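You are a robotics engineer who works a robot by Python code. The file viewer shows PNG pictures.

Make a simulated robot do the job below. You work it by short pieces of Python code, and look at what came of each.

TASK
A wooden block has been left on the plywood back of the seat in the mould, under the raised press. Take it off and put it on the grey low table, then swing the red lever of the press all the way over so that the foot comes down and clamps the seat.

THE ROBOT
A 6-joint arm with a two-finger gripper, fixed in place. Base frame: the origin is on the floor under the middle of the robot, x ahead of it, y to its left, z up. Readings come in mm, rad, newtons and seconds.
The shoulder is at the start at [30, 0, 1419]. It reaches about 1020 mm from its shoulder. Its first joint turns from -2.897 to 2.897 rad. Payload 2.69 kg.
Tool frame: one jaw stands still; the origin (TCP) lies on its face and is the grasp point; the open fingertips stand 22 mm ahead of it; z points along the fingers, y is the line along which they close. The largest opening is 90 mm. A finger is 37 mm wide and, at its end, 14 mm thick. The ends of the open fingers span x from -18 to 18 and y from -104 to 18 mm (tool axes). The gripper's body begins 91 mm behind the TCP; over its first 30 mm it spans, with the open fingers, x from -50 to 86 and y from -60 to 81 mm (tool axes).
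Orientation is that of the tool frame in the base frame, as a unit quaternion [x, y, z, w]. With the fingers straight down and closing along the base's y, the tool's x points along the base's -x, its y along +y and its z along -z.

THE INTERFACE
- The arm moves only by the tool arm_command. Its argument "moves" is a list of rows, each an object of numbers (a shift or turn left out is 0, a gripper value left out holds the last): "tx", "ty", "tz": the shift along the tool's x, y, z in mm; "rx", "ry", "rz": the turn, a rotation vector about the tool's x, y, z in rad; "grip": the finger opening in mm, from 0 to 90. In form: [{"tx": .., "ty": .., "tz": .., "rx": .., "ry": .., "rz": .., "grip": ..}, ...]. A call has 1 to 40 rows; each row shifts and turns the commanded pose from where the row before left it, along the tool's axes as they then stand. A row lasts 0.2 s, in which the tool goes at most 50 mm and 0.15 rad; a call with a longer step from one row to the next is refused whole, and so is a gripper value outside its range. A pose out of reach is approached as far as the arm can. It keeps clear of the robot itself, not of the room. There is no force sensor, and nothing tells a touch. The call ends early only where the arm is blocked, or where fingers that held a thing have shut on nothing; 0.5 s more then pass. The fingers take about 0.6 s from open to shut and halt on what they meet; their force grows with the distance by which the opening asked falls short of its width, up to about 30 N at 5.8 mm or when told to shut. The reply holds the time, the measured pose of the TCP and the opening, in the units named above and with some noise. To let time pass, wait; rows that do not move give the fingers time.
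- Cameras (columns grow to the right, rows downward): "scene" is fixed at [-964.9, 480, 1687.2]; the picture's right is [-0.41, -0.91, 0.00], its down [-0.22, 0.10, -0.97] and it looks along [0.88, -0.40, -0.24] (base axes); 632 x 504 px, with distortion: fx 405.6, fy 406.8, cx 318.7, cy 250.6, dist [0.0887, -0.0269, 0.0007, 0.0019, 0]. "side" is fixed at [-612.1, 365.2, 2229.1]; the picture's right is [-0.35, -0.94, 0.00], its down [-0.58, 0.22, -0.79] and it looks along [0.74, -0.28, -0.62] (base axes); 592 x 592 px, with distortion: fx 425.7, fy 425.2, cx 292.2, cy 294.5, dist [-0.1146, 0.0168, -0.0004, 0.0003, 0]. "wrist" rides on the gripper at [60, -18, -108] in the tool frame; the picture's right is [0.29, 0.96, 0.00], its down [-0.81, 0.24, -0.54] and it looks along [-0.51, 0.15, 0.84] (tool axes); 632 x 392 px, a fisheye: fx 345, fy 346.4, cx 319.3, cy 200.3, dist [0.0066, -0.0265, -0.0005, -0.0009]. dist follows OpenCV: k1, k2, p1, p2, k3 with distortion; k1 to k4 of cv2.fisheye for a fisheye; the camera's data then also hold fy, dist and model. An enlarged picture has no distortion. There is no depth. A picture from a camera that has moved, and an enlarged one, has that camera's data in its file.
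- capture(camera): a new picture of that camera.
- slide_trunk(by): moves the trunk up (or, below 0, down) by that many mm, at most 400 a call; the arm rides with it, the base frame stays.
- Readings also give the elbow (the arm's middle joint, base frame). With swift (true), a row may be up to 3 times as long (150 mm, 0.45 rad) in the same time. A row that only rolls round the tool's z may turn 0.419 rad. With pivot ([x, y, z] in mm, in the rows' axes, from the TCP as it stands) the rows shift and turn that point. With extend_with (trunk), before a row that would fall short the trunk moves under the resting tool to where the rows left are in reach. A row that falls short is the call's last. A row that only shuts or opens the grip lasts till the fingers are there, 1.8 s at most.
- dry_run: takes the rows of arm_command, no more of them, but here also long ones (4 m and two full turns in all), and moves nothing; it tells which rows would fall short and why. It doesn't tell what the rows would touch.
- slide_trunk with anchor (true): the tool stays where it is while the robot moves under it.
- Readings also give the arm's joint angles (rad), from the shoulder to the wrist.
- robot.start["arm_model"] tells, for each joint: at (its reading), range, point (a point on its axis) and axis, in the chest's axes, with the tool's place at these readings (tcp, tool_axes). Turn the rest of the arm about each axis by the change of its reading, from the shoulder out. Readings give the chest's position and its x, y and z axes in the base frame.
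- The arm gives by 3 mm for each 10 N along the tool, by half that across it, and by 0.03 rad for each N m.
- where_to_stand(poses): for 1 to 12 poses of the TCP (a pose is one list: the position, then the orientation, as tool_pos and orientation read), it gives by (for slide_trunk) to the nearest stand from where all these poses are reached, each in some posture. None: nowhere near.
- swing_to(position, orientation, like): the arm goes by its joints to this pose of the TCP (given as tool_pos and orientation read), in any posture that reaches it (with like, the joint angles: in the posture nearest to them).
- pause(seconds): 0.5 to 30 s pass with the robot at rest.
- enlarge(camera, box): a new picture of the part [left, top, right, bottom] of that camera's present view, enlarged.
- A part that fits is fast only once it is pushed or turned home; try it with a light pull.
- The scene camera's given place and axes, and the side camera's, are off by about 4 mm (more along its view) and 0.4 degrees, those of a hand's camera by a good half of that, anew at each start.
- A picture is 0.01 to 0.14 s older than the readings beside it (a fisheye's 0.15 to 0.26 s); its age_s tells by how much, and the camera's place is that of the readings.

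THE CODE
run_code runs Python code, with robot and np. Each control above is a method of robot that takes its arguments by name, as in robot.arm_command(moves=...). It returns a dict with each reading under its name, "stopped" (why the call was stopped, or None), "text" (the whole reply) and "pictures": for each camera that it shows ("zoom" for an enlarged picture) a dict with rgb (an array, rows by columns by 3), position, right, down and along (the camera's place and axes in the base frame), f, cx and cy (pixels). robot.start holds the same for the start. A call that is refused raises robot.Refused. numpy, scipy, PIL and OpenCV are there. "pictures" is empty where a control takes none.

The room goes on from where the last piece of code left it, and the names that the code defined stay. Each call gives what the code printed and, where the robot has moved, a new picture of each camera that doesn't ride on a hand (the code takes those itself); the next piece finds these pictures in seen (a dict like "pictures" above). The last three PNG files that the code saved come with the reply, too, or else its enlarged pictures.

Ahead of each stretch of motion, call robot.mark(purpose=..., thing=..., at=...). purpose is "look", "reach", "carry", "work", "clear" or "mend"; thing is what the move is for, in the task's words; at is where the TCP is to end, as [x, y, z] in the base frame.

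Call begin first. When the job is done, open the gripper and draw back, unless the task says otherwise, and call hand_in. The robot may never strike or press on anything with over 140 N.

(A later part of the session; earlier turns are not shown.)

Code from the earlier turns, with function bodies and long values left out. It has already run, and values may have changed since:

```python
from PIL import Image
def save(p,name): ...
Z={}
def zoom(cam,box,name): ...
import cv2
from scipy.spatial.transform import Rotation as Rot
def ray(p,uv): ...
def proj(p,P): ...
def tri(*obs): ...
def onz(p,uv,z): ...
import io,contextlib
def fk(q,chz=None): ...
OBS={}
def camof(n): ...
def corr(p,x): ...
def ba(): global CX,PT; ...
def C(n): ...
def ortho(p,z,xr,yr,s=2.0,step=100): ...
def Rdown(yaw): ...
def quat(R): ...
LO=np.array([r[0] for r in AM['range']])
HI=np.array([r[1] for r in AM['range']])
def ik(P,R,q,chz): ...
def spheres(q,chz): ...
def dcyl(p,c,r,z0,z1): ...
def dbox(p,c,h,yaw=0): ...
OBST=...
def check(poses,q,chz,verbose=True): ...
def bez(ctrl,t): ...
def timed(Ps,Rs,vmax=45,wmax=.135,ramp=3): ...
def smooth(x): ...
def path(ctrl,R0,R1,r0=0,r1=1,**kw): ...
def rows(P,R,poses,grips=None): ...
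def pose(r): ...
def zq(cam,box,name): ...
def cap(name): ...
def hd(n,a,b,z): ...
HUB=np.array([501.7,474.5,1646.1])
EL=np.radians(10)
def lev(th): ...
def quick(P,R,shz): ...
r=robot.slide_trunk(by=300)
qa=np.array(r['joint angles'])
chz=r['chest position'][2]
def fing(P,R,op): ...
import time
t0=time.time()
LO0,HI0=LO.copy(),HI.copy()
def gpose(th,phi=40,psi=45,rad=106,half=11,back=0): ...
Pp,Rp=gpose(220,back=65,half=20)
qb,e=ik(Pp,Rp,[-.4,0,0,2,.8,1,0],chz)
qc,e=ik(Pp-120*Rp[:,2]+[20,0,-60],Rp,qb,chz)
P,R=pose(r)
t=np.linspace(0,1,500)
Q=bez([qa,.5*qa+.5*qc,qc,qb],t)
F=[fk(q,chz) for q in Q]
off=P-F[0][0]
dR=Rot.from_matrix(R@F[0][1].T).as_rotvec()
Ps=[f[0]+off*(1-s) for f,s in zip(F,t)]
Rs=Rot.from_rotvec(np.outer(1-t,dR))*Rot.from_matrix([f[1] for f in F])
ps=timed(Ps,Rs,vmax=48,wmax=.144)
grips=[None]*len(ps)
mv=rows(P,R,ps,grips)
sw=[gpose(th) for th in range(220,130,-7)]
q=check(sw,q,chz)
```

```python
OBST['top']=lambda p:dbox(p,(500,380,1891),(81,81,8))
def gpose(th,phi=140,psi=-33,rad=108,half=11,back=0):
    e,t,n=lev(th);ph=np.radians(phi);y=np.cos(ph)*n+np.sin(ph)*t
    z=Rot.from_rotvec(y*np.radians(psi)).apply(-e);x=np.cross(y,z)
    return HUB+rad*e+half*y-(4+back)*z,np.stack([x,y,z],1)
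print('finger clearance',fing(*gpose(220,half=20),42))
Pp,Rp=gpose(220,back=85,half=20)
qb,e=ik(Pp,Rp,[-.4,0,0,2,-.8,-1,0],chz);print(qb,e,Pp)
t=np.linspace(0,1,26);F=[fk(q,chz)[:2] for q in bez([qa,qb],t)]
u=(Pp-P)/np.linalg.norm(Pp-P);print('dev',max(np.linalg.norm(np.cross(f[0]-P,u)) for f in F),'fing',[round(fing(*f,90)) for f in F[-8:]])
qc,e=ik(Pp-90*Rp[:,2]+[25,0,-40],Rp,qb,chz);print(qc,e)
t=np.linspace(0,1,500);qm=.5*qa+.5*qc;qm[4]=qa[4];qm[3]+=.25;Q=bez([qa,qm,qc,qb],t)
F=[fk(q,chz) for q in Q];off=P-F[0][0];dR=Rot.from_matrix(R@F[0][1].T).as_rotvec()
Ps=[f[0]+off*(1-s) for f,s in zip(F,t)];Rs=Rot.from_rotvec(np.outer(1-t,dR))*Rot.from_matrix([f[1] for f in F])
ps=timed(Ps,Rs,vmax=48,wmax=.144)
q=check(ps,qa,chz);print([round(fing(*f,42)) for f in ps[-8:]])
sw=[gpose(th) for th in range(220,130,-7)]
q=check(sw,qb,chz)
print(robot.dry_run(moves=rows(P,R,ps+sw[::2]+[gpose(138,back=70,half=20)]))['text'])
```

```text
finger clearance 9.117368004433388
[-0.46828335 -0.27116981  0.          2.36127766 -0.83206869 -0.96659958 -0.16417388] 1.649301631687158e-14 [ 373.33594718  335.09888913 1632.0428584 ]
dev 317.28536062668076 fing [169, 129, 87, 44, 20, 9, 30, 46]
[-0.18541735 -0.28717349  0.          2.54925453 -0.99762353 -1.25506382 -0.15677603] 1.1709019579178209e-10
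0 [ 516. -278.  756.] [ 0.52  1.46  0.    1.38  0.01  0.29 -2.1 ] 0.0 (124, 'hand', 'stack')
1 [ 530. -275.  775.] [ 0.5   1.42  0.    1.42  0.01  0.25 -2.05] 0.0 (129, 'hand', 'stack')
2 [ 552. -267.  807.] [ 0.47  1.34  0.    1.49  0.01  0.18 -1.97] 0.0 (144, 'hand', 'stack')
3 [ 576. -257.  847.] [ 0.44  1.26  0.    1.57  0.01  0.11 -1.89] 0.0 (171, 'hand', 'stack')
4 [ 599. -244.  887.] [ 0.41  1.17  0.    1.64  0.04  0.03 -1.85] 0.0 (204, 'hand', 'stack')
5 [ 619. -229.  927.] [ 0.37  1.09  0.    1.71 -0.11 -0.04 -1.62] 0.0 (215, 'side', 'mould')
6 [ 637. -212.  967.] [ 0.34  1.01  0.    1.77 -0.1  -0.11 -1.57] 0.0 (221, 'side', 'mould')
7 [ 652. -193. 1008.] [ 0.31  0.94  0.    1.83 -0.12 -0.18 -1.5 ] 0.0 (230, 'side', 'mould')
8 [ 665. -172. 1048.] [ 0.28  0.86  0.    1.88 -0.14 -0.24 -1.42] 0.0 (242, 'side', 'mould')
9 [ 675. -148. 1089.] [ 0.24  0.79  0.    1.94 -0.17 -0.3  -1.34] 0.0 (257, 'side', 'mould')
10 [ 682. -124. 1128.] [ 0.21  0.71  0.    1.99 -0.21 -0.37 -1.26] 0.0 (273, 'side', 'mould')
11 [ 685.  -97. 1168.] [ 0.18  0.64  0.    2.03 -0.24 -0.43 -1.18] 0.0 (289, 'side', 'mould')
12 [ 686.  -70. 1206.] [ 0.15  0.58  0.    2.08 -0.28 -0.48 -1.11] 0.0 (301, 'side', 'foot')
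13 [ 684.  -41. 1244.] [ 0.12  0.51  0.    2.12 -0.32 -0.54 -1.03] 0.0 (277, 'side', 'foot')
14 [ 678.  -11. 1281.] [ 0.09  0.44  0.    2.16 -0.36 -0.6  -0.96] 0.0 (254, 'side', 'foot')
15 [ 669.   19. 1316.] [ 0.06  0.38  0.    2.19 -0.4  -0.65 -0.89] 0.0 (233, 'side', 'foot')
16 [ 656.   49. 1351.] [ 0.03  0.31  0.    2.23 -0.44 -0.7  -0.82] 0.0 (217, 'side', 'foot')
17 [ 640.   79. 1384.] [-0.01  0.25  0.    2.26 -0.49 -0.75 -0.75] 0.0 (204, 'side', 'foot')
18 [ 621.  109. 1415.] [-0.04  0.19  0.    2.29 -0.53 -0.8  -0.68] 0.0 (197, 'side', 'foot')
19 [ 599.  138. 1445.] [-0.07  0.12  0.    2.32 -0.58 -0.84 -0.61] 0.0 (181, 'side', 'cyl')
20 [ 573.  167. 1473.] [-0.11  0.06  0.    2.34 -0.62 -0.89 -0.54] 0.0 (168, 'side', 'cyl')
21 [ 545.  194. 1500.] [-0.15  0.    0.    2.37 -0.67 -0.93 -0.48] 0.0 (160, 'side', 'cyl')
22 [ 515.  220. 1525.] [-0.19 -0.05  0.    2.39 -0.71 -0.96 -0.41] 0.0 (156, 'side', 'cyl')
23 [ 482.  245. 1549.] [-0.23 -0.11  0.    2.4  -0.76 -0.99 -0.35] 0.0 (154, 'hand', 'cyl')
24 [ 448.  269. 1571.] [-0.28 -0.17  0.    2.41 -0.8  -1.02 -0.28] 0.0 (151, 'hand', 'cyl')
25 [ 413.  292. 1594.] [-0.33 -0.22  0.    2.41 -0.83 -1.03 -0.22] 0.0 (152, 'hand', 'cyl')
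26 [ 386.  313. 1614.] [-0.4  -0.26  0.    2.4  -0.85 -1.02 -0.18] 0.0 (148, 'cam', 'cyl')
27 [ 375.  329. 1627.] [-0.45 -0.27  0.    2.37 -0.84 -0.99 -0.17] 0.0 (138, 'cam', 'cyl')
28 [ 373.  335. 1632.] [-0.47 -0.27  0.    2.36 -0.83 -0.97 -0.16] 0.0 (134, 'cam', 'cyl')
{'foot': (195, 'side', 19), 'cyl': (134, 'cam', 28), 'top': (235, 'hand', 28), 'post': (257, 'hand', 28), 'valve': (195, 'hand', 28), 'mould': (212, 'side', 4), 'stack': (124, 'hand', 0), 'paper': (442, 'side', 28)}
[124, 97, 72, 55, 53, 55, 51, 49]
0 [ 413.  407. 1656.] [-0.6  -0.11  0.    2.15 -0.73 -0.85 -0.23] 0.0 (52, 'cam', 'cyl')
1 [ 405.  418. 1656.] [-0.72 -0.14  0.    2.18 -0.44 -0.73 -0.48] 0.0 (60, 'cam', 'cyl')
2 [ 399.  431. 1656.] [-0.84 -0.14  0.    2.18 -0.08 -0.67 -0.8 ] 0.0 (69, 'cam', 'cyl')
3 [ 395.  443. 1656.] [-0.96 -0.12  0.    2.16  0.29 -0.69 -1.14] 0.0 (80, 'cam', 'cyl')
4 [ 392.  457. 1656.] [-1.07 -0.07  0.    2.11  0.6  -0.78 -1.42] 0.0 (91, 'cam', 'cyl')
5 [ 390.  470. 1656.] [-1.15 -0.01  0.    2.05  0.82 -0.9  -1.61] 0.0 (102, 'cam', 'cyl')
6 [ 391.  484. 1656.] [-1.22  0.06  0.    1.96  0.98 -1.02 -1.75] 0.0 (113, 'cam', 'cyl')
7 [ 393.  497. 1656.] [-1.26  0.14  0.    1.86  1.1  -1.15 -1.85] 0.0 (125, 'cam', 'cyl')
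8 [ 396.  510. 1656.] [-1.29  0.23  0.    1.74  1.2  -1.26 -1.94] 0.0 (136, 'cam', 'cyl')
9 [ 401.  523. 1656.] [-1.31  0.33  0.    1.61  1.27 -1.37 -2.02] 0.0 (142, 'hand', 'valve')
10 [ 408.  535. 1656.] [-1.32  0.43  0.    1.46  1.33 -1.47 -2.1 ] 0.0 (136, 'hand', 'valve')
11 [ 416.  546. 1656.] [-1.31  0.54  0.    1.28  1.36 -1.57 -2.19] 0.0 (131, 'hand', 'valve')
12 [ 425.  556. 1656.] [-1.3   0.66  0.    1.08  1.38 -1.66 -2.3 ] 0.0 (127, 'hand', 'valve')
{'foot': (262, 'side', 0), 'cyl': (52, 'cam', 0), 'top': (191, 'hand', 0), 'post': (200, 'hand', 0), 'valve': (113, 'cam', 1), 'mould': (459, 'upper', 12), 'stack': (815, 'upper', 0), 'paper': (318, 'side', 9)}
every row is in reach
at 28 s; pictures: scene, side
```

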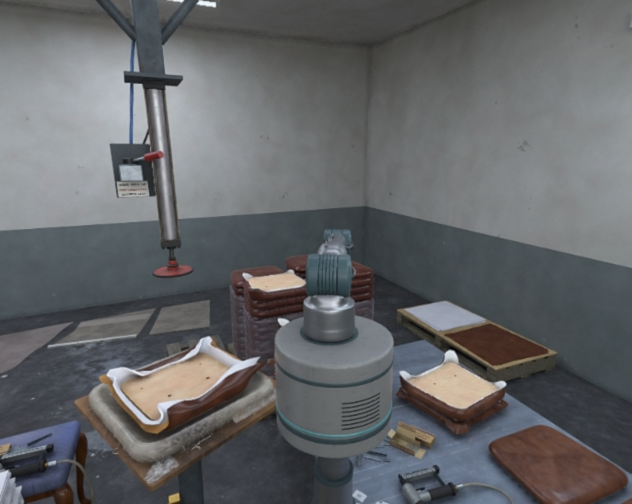

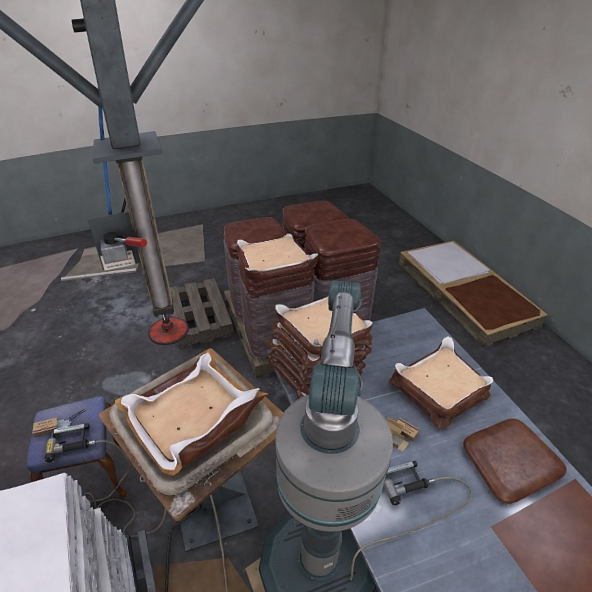

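```python
qm=.5*qa+.5*qc;qm[4]=qa[4];qm[3]+=.62;qm[1]+=.12;qm[5]+=.1;Q=bez([qa,qm,qc,qb],t)
F=[fk(q,chz) for q in Q]
Ps=[f[0]+off*(1-s) for f,s in zip(F,t)];Rs=Rot.from_rotvec(np.outer(1-t,dR))*Rot.from_matrix([f[1] for f in F])
ps=timed(Ps,Rs,vmax=47,wmax=.142)
OBST['drum']=lambda p:dcyl(p,(15,0),180,920,1165)
q=check(ps,qa,chz);fc=[round(fing(*f,44)) for f in ps[-8:]];print(fc)
grips=[None]*len(ps)
for i,g in zip(range(1,5),(78,66,54,44)): grips[i]=g
mv=rows(P,R,ps,grips)
d=robot.dry_run(moves=rows(P,R,ps+sw[::2]));print(d['text'])
if d['text'].startswith('every row') and min(fc)>40 and Q[:,3].max()<2.52:
    robot.mark(purpose='reach',thing='red lever of the press',at=gpose(220)[0].round().tolist())
    r=robot.arm_command(moves=mv);print(r['text']);cap('w9');zq('side',[73,197,193,317],'sd_l1');zq('scene',[100,120,210,208],'sc_l1')
```

```text
0 [ 512. -275.  756.] [ 0.52  1.46  0.    1.39  0.01  0.28 -2.09] 0.0 (115, 'upper', 'drum')
1 [ 513. -260.  774.] [ 0.5   1.4   0.    1.47  0.01  0.24 -2.03] 0.0 (115, 'upper', 'drum')
2 [ 517. -239.  805.] [ 0.46  1.32  0.    1.6   0.01  0.16 -1.92] 0.0 (115, 'upper', 'drum')
3 [ 525. -216.  843.] [ 0.41  1.22  0.    1.72  0.    0.07 -1.82] 0.0 (115, 'upper', 'drum')
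4 [ 534. -194.  882.] [ 0.37  1.12  0.    1.83 -0.19 -0.02 -1.53] 0.0 (115, 'upper', 'drum')
5 [ 545. -173.  921.] [ 0.33  1.03  0.    1.93 -0.11 -0.1  -1.54] 0.0 (115, 'upper', 'drum')
6 [ 556. -151.  960.] [ 0.29  0.94  0.    2.01 -0.13 -0.17 -1.45] 0.0 (115, 'upper', 'drum')
7 [ 566. -128.  998.] [ 0.25  0.86  0.    2.08 -0.17 -0.25 -1.36] 0.0 (115, 'upper', 'drum')
8 [ 576. -105. 1036.] [ 0.22  0.77  0.    2.14 -0.21 -0.32 -1.27] 0.0 (115, 'upper', 'drum')
9 [ 584.  -81. 1074.] [ 0.18  0.7   0.    2.2  -0.24 -0.38 -1.18] 0.0 (115, 'upper', 'drum')
10 [ 591.  -56. 1112.] [ 0.15  0.62  0.    2.24 -0.28 -0.44 -1.1 ] 0.0 (115, 'upper', 'drum')
11 [ 595.  -30. 1149.] [ 0.12  0.55  0.    2.28 -0.33 -0.5  -1.02] 0.0 (115, 'upper', 'drum')
12 [ 597.   -3. 1186.] [ 0.09  0.48  0.    2.32 -0.37 -0.56 -0.95] 0.0 (115, 'upper', 'drum')
13 [ 596.   24. 1222.] [ 0.05  0.41  0.    2.35 -0.41 -0.62 -0.87] 0.0 (115, 'upper', 'drum')
14 [ 592.   52. 1259.] [ 0.02  0.35  0.    2.38 -0.45 -0.67 -0.8 ] 0.0 (115, 'upper', 'drum')
15 [ 586.   79. 1295.] [-0.01  0.28  0.    2.4  -0.49 -0.72 -0.74] 0.0 (115, 'upper', 'drum')
16 [ 576.  107. 1330.] [-0.04  0.22  0.    2.42 -0.54 -0.77 -0.67] 0.0 (115, 'upper', 'drum')
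17 [ 563.  133. 1365.] [-0.07  0.16  0.    2.43 -0.58 -0.81 -0.61] 0.0 (115, 'upper', 'drum')
18 [ 548.  160. 1399.] [-0.11  0.1   0.    2.45 -0.62 -0.86 -0.55] 0.0 (115, 'upper', 'drum')
19 [ 530.  185. 1432.] [-0.14  0.04  0.    2.45 -0.66 -0.9  -0.49] 0.0 (115, 'upper', 'drum')
20 [ 509.  210. 1464.] [-0.18 -0.01  0.    2.46 -0.7  -0.93 -0.43] 0.0 (115, 'upper', 'drum')
21 [ 485.  233. 1496.] [-0.21 -0.07  0.    2.46 -0.74 -0.97 -0.37] 0.0 (115, 'upper', 'drum')
22 [ 460.  255. 1526.] [-0.25 -0.12  0.    2.46 -0.78 -0.99 -0.31] 0.0 (115, 'upper', 'drum')
23 [ 433.  276. 1556.] [-0.3  -0.18  0.    2.45 -0.81 -1.01 -0.26] 0.0 (115, 'upper', 'drum')
24 [ 405.  297. 1586.] [-0.35 -0.22  0.    2.43 -0.84 -1.02 -0.21] 0.0 (115, 'upper', 'drum')
25 [ 384.  316. 1612.] [-0.4  -0.26  0.    2.4  -0.85 -1.01 -0.18] 0.0 (115, 'upper', 'drum')
26 [ 375.  329. 1627.] [-0.45 -0.27  0.    2.37 -0.84 -0.98 -0.17] 0.0 (115, 'upper', 'drum')
27 [ 373.  335. 1632.] [-0.47 -0.27  0.    2.36 -0.83 -0.97 -0.16] 0.0 (115, 'upper', 'drum')
{'foot': (180, 'side', 17), 'cyl': (134, 'cam', 27), 'top': (235, 'hand', 27), 'post': (257, 'hand', 27), 'valve': (195, 'hand', 27), 'mould': (157, 'side', 4), 'stack': (126, 'hand', 0), 'paper': (436, 'side', 21), 'drum': (115, 'upper', 27)}
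[107, 84, 63, 58, 56, 54, 51, 49]
every row is in reach
clock: 34.3
tool_pos: [374.2, 338.9, 1630.3]
orientation: [-0.536, 0.338, 0.096, 0.768]
gripper_width: 43.6
joint angles: [-0.478, -0.265, 0.0, 2.361, -0.819, -0.96, -0.183]
elbow: [-30.1, -33.0, 1736.9]
joints allow a turn about the tool's z of: [3.142, -2.793]
trunk travel left (down, up): [-407.0, 133.0]
chest position: [0.6, -0.2, 1334.9]
chest axes: [[1.0, 0.0, -0.0008], [0.0, 1.0, -0.0002], [0.0008, 0.0002, 1.0]]
at 34 s; pictures: scene, side, w9.png, sd_l1.png, sc_l1.png
```

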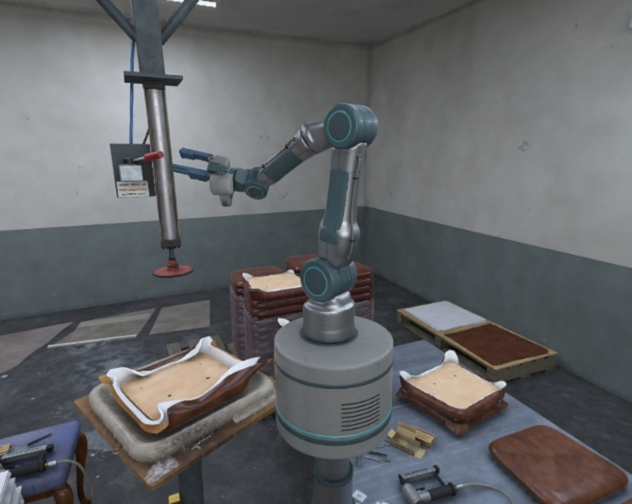

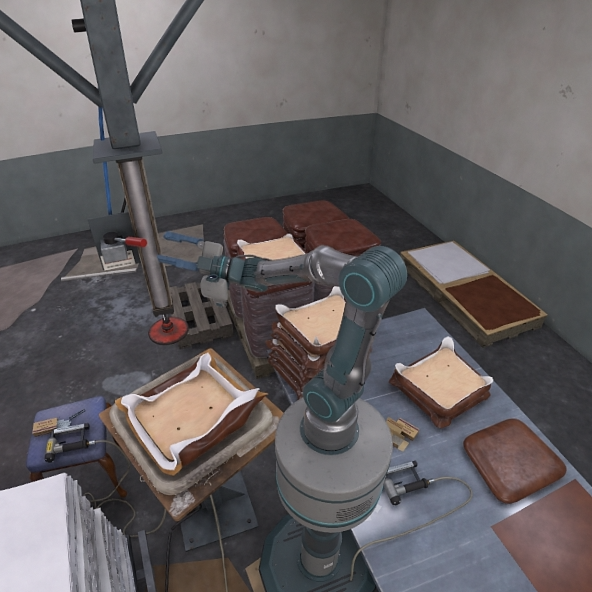

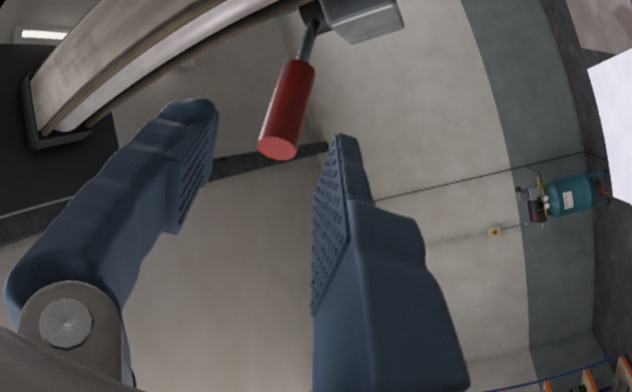

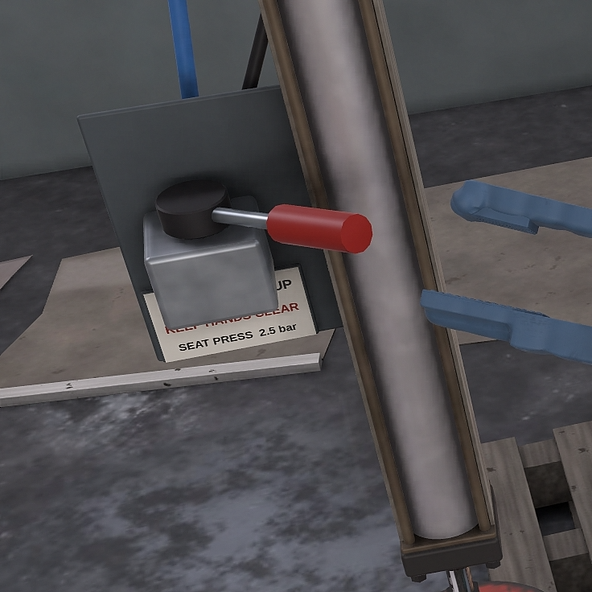

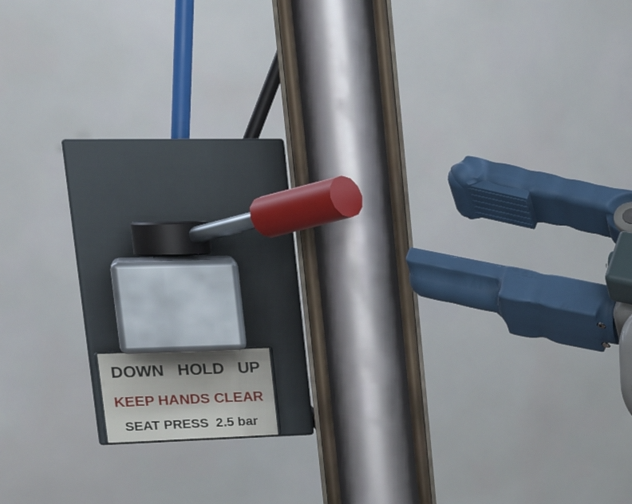

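```python
zq('wrist',[220,0,400,175],'w9_l')
print(tri((C('w9'),(277,148.5)),(C('sd_lever'),(383.5,260)),(C('sc_lever'),(401,164))))
print(tri((C('w9'),(314,22)),(C('sd_lever'),(215,238)),(C('sc_lever'),(253,200))))
e,_,_=lev(220);im=np.array(Z['w9_l']['rgb']).astype(np.uint8).copy()
for u in proj(C('w9_l'),[HUB+e*s for s in (0,21,70,108,136.2)]): cv2.circle(im,tuple(int(round(x)) for x in u),3,(0,255,0),-1)
Image.fromarray(im).save('w9_l.png')
```

```text
(array([ 398.9,  388.8, 1669. ]), [1.4, 0.7, 0.8])
(array([ 488.7,  463.5, 1648. ]), [1.6, 0.3, 1.8])
at 34 s; pictures: w9_l.png
```

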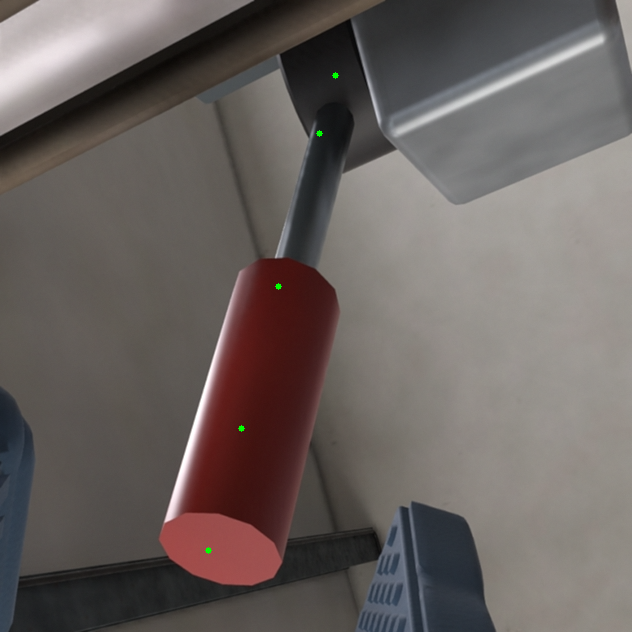

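```python
OBS['tip'].append(('w9_l',(221.5,549)));OBS['rodbase'].append(('w9_l',(334,118)))
with contextlib.redirect_stdout(io.StringIO()): ba()
for k in ('tip','rodbase','hubtop'): print(k,PT[k].round(1))
v=PT['tip']-PT['hubtop'];TH0=np.degrees(np.arctan2(v[1],v[0]))%360;L=np.hypot(*v[:2])
HUB=np.r_[PT['hubtop'][:2],PT['tip'][2]-L*np.tan(EL)];print(HUB,TH0,L)
P,R=pose(r)
G,RG=gpose(TH0,half=12)
ps=path([P,gpose(TH0,back=35,half=21)[0],gpose(TH0,back=-4,half=22)[0],gpose(TH0,back=0,half=19)[0],G],R,RG,0,.6,vmax=20,ramp=2)
e,_,_=lev(TH0)
for p_,r_ in ps: print((RG.T@(p_-G)).round(1),round(fing(p_,r_,44)))
if abs(TH0-220)<2:
    r=robot.arm_command(moves=rows(P,R,ps)+[{'grip':0}]);print(r['text']);print(G)
    cap('w10');zq('side',[73,197,171,295],'sd_l2');zq('scene',[100,120,205,204],'sc_l2')
```

```text
tip [ 399.   388.9 1668. ]
rodbase [ 488.4  463.8 1647. ]
hubtop [ 502.6  474.9 1653.3]
[ 502.64249216  474.93717665 1644.23281333] 219.6831130079203 134.68019775755567
[ -0.1   8.7 -78. ] 43
[ -0.1   8.8 -64.8] 35
[ -0.    8.9 -47.3] 28
[ -0.    8.9 -29.8] 20
[ -0.    8.3 -12.3] 13
[-0.   4.3 -0.3] 6
[0. 0. 0.] 3
clock: 36.8
tool_pos: [415.5, 409.1, 1653.2]
orientation: [-0.533, 0.339, 0.1, 0.769]
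gripper_width: 21.1
joint angles: [-0.602, -0.108, 0.0, 2.157, -0.719, -0.855, -0.236]
elbow: [25.4, -6.0, 1744.2]
joints allow a turn about the tool's z of: [3.142, -2.618]
trunk travel left (down, up): [-407.0, 133.0]
chest position: [0.8, 0.1, 1334.9]
chest axes: [[1.0, 0.0, -0.0009], [0.0, 1.0, -0.0004], [0.0009, 0.0004, 1.0]]
[ 412.97190255  408.39016248 1653.13739845]
at 37 s; pictures: scene, side, w10.png, sd_l2.png, sc_l2.png
```

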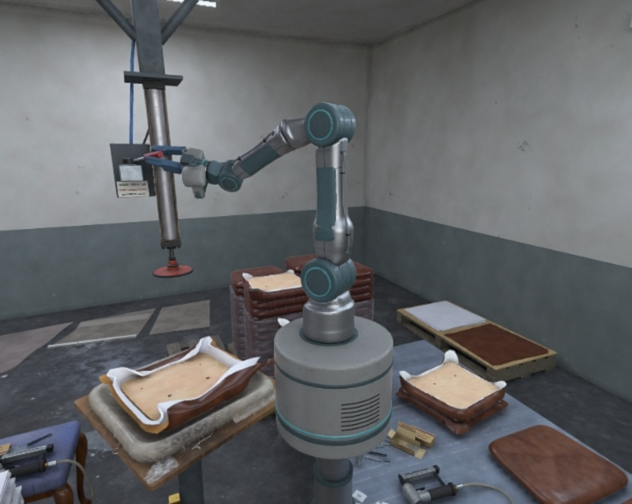

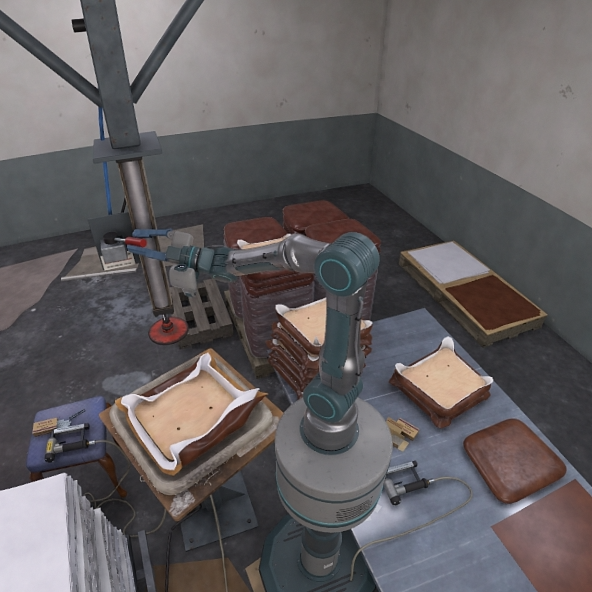

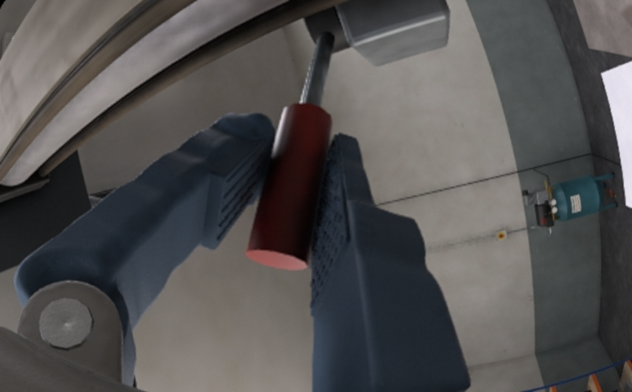

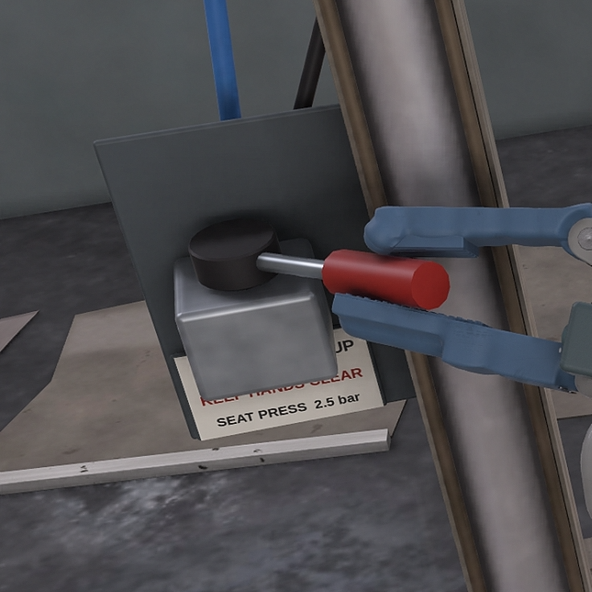

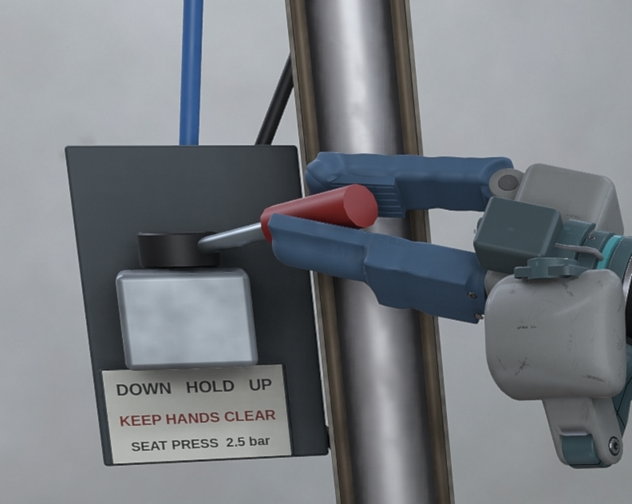

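```python
P,R=pose(r);Pl,Rl=P,R
def about(P,R,deg):
    M=Rot.from_euler('z',-deg,degrees=True).as_matrix();return HUB+M@(P-HUB),M@R
A=[about(P,R,a) for a in np.linspace(0,79.5,200)]
ps=timed([a[0] for a in A],Rot.from_matrix([a[1] for a in A]),vmax=15,wmax=.1,ramp=3)
mv=rows(P,R,ps);d=robot.dry_run(moves=mv);print(d['text'],ps[-1][0])
if d['text'].startswith('every row'):
    robot.mark(purpose='work',thing='red lever of the press',at=ps[-1][0].round().tolist())
    r=robot.arm_command(moves=mv);print(r['text'])
    P,R=pose(r);print('err',P-ps[-1][0],np.degrees(Rot.from_matrix(R@ps[-1][1].T).as_rotvec()))
    cap('w11');zq('side',[50,197,148,295],'sd_l3');zq('scene',[70,120,175,204],'sc_l3')
```

```text
every row is in reach [ 422.02730727  548.62258724 1653.2       ]
clock: 40.5
tool_pos: [419.3, 548.5, 1652.5]
orientation: [-0.196, 0.603, -0.416, 0.652]
gripper_width: 21.1
joint angles: [-1.309, 0.565, 0.0, 1.243, 1.379, -1.609, -2.218]
elbow: [94.2, 242.6, 1657.8]
joints allow a turn about the tool's z of: [5.061, -0.698]
trunk travel left (down, up): [-407.0, 133.0]
chest position: [2.2, 2.3, 1334.3]
chest axes: [[1.0, -0.0001, -0.001], [0.0001, 1.0, -0.0025], [0.001, 0.0025, 1.0]]
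err [-2.72730727 -0.12258724 -0.7       ] [-0.3002059   0.45098238 -0.06697624]
at 41 s; pictures: scene, side, w11.png, sd_l3.png, sc_l3.png
```

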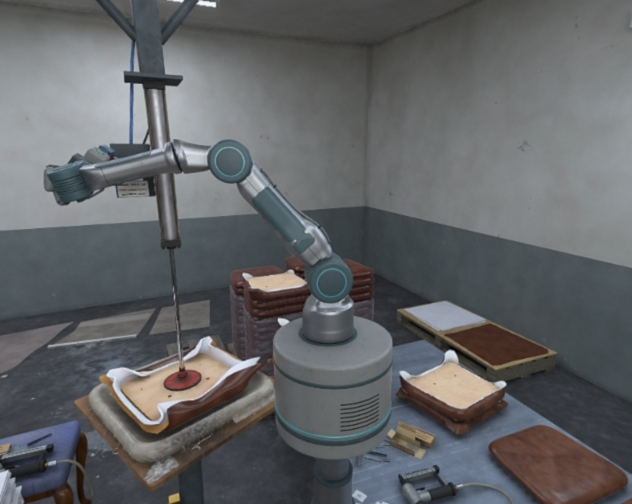

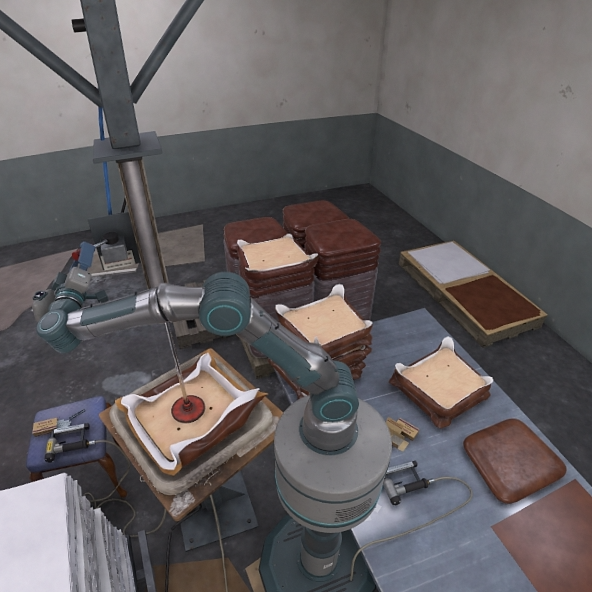

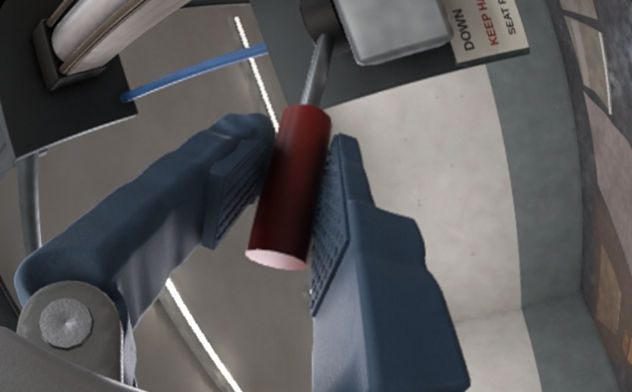

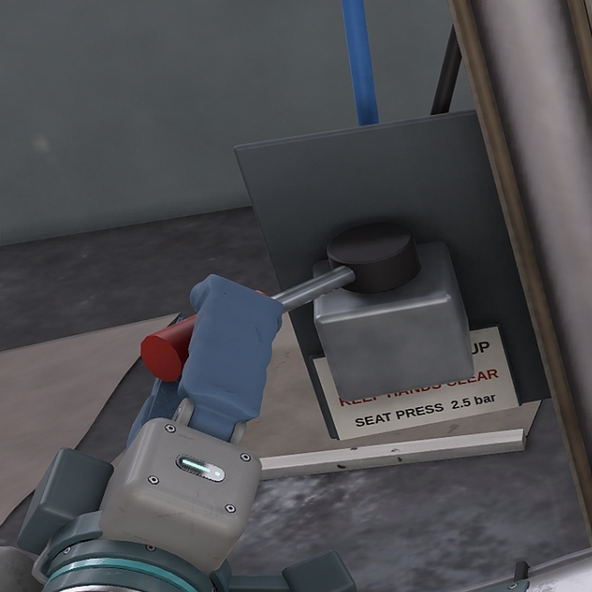

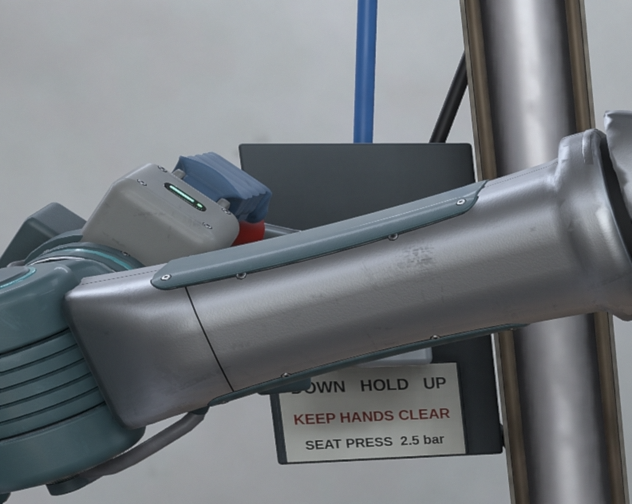

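```python
def levang(n,uv):
    ths=np.arange(120,230,.1);U=proj(C(n),[HUB+lev(t)[0]*L/np.cos(EL) for t in ths]);e=np.linalg.norm(U-uv,axis=1);return ths[e.argmin()].round(1),e.min().round(1)
print(levang('sd_l3',(162,358)),levang('sd_lev0',(433,284.5)))
P,R=pose(r)
ps=[about(P,R,a) for a in (1,2,2.7)]
robot.mark(purpose='work',thing='red lever of the press',at=ps[-1][0].round().tolist())
r=robot.arm_command(moves=rows(P,R,ps));print(r['text'])
P2,R2=pose(r);print('moved',P2-P,'asked',ps[-1][0]-P,np.degrees(Rot.from_matrix(R2@R.T).as_rotvec()))
cap('w12');zq('side',[50,197,148,295],'sd_l4');
```

```text
(np.float64(140.2), np.float64(0.9)) (np.float64(219.8), np.float64(0.5))
clock: 41.6
tool_pos: [420.8, 548.2, 1651.6]
orientation: [-0.182, 0.61, -0.422, 0.646]
gripper_width: 21.1
joint angles: [-1.307, 0.6, 0.0, 1.182, 1.389, -1.635, -2.236]
elbow: [95.6, 250.8, 1645.7]
joints allow a turn about the tool's z of: [5.236, -0.698]
trunk travel left (down, up): [-407.0, 133.0]
chest position: [-0.1, 0.8, 1335.0]
chest axes: [[1.0, 0.0, 0.0001], [0.0, 1.0, -0.0008], [-0.0001, 0.0008, 1.0]]
moved [ 1.5 -0.3 -0.9] asked [3.5578041  3.84430507 0.        ] [ 0.83003855  0.13539961 -1.85825082]
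at 42 s; pictures: scene, side, w12.png, sd_l4.png
```

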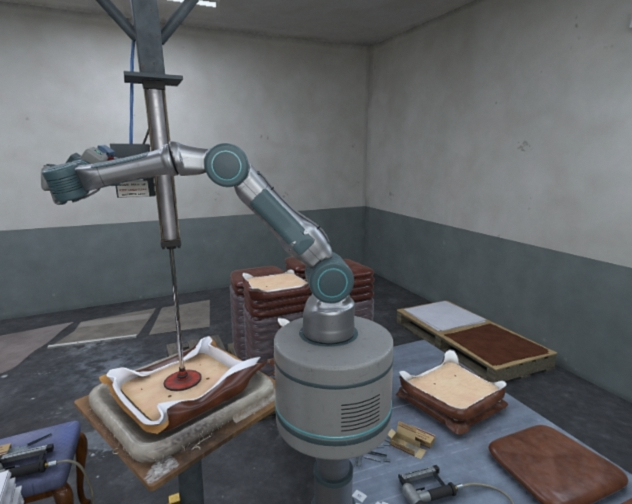

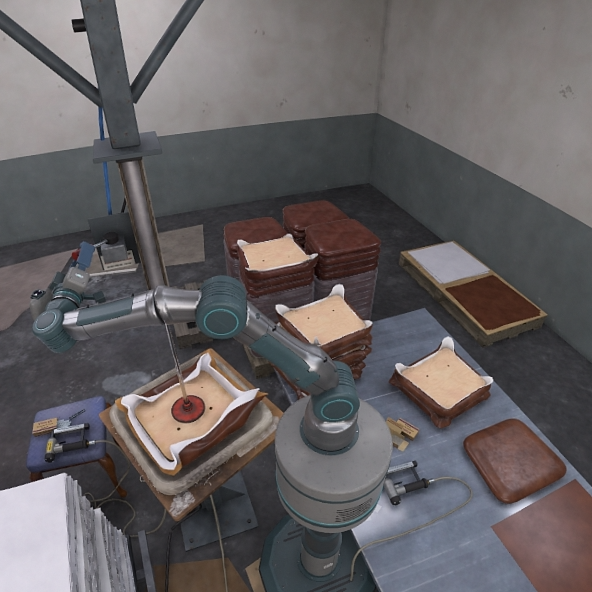

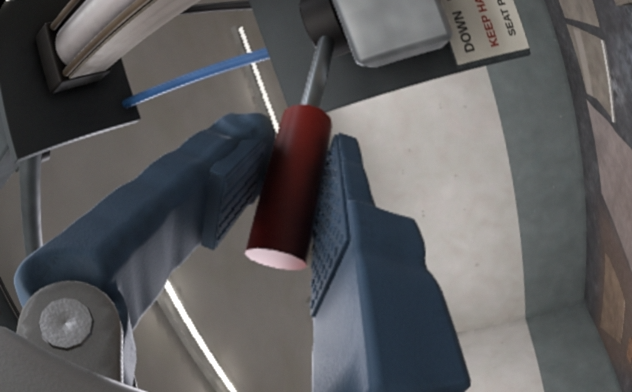

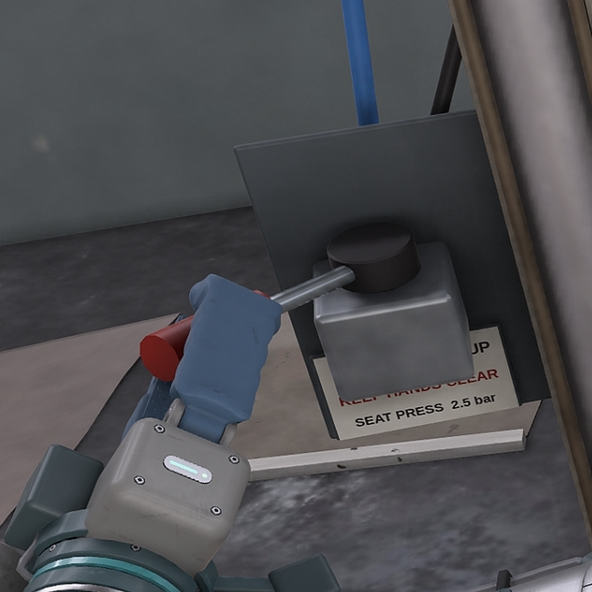

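```python
P,R=pose(r)
mv=[{'grip':45},{'ty':4,'tz':-5},{'ty':2,'tz':-18},{'tz':-32,'grip':60},{'tz':-42,'grip':75},{'tz':-38,'grip':90},{'tz':-24},{'tz':-9}]
E=P+R@np.array([0,6,-168])
d=robot.dry_run(moves=mv);print(d['text'],E);check([(E,R)],r['joint angles'],chz)
if d['text'].startswith('every row'):
    robot.mark(purpose='clear',thing='red lever of the press',at=E.round().tolist())
    r=robot.arm_command(moves=mv);print(r['text'])
    cap('w13');zq('side',[50,197,148,295],'sd_l5');zq('scene',[70,310,290,500],'sc_seat2')
```

```text
every row is in reach [ 264.62625242  598.62670973 1615.17325829]
0 [ 265.  599. 1615.] [-1.56  0.7   0.    1.1   1.44 -1.88 -2.25] 0.0 (115, 'upper', 'drum')
{'foot': (401, 'side', 0), 'cyl': (333, 'cam', 0), 'top': (372, 'hand', 0), 'post': (409, 'hand', 0), 'valve': (292, 'hand', 0), 'mould': (459, 'upper', 0), 'stack': (815, 'upper', 0), 'paper': (280, 'side', 0), 'drum': (115, 'upper', 0)}
clock: 44.7
tool_pos: [269.0, 603.1, 1613.9]
orientation: [-0.181, 0.604, -0.431, 0.645]
gripper_width: 89.4
joint angles: [-1.548, 0.707, 0.0, 1.105, 1.429, -1.883, -2.258]
elbow: [34.6, 290.7, 1618.5]
joints allow a turn about the tool's z of: [3.316, -0.698]
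trunk travel left (down, up): [-407.0, 133.0]
chest position: [0.2, 3.5, 1334.4]
chest axes: [[1.0, 0.0001, -0.0004], [-0.0001, 1.0, -0.0031], [0.0004, 0.0031, 1.0]]
at 45 s; pictures: scene, side, w13.png, sd_l5.png, sc_seat2.png
```

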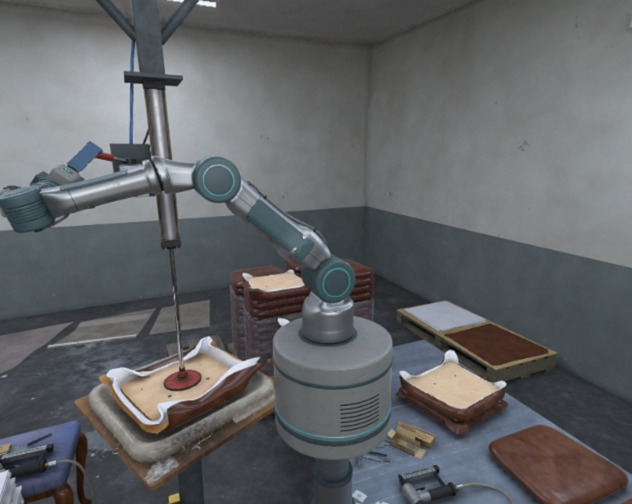

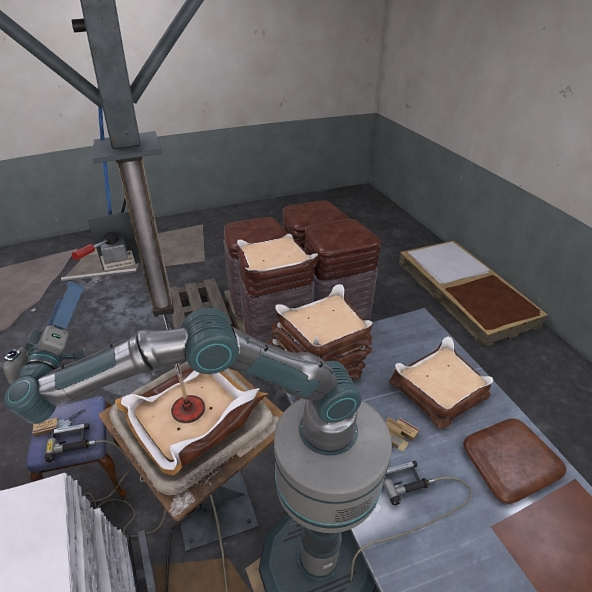

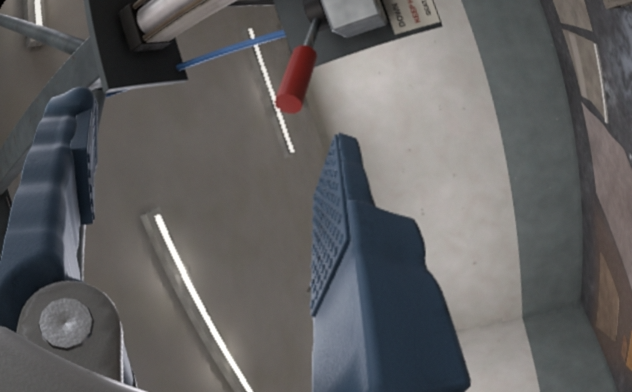

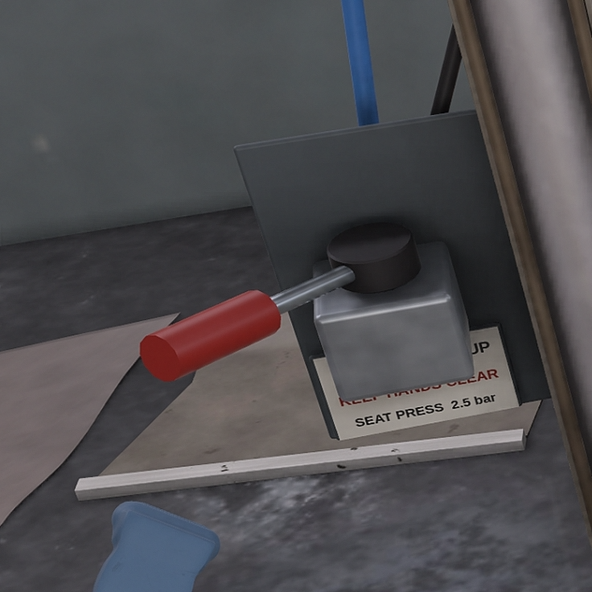

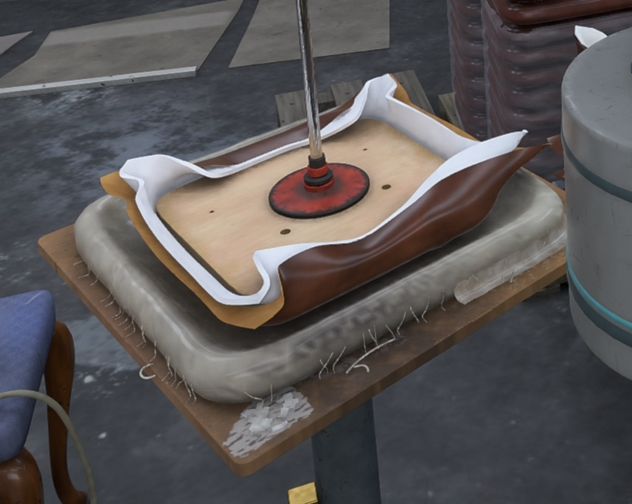

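Request:
hand_in()

```text
Handed in.
```

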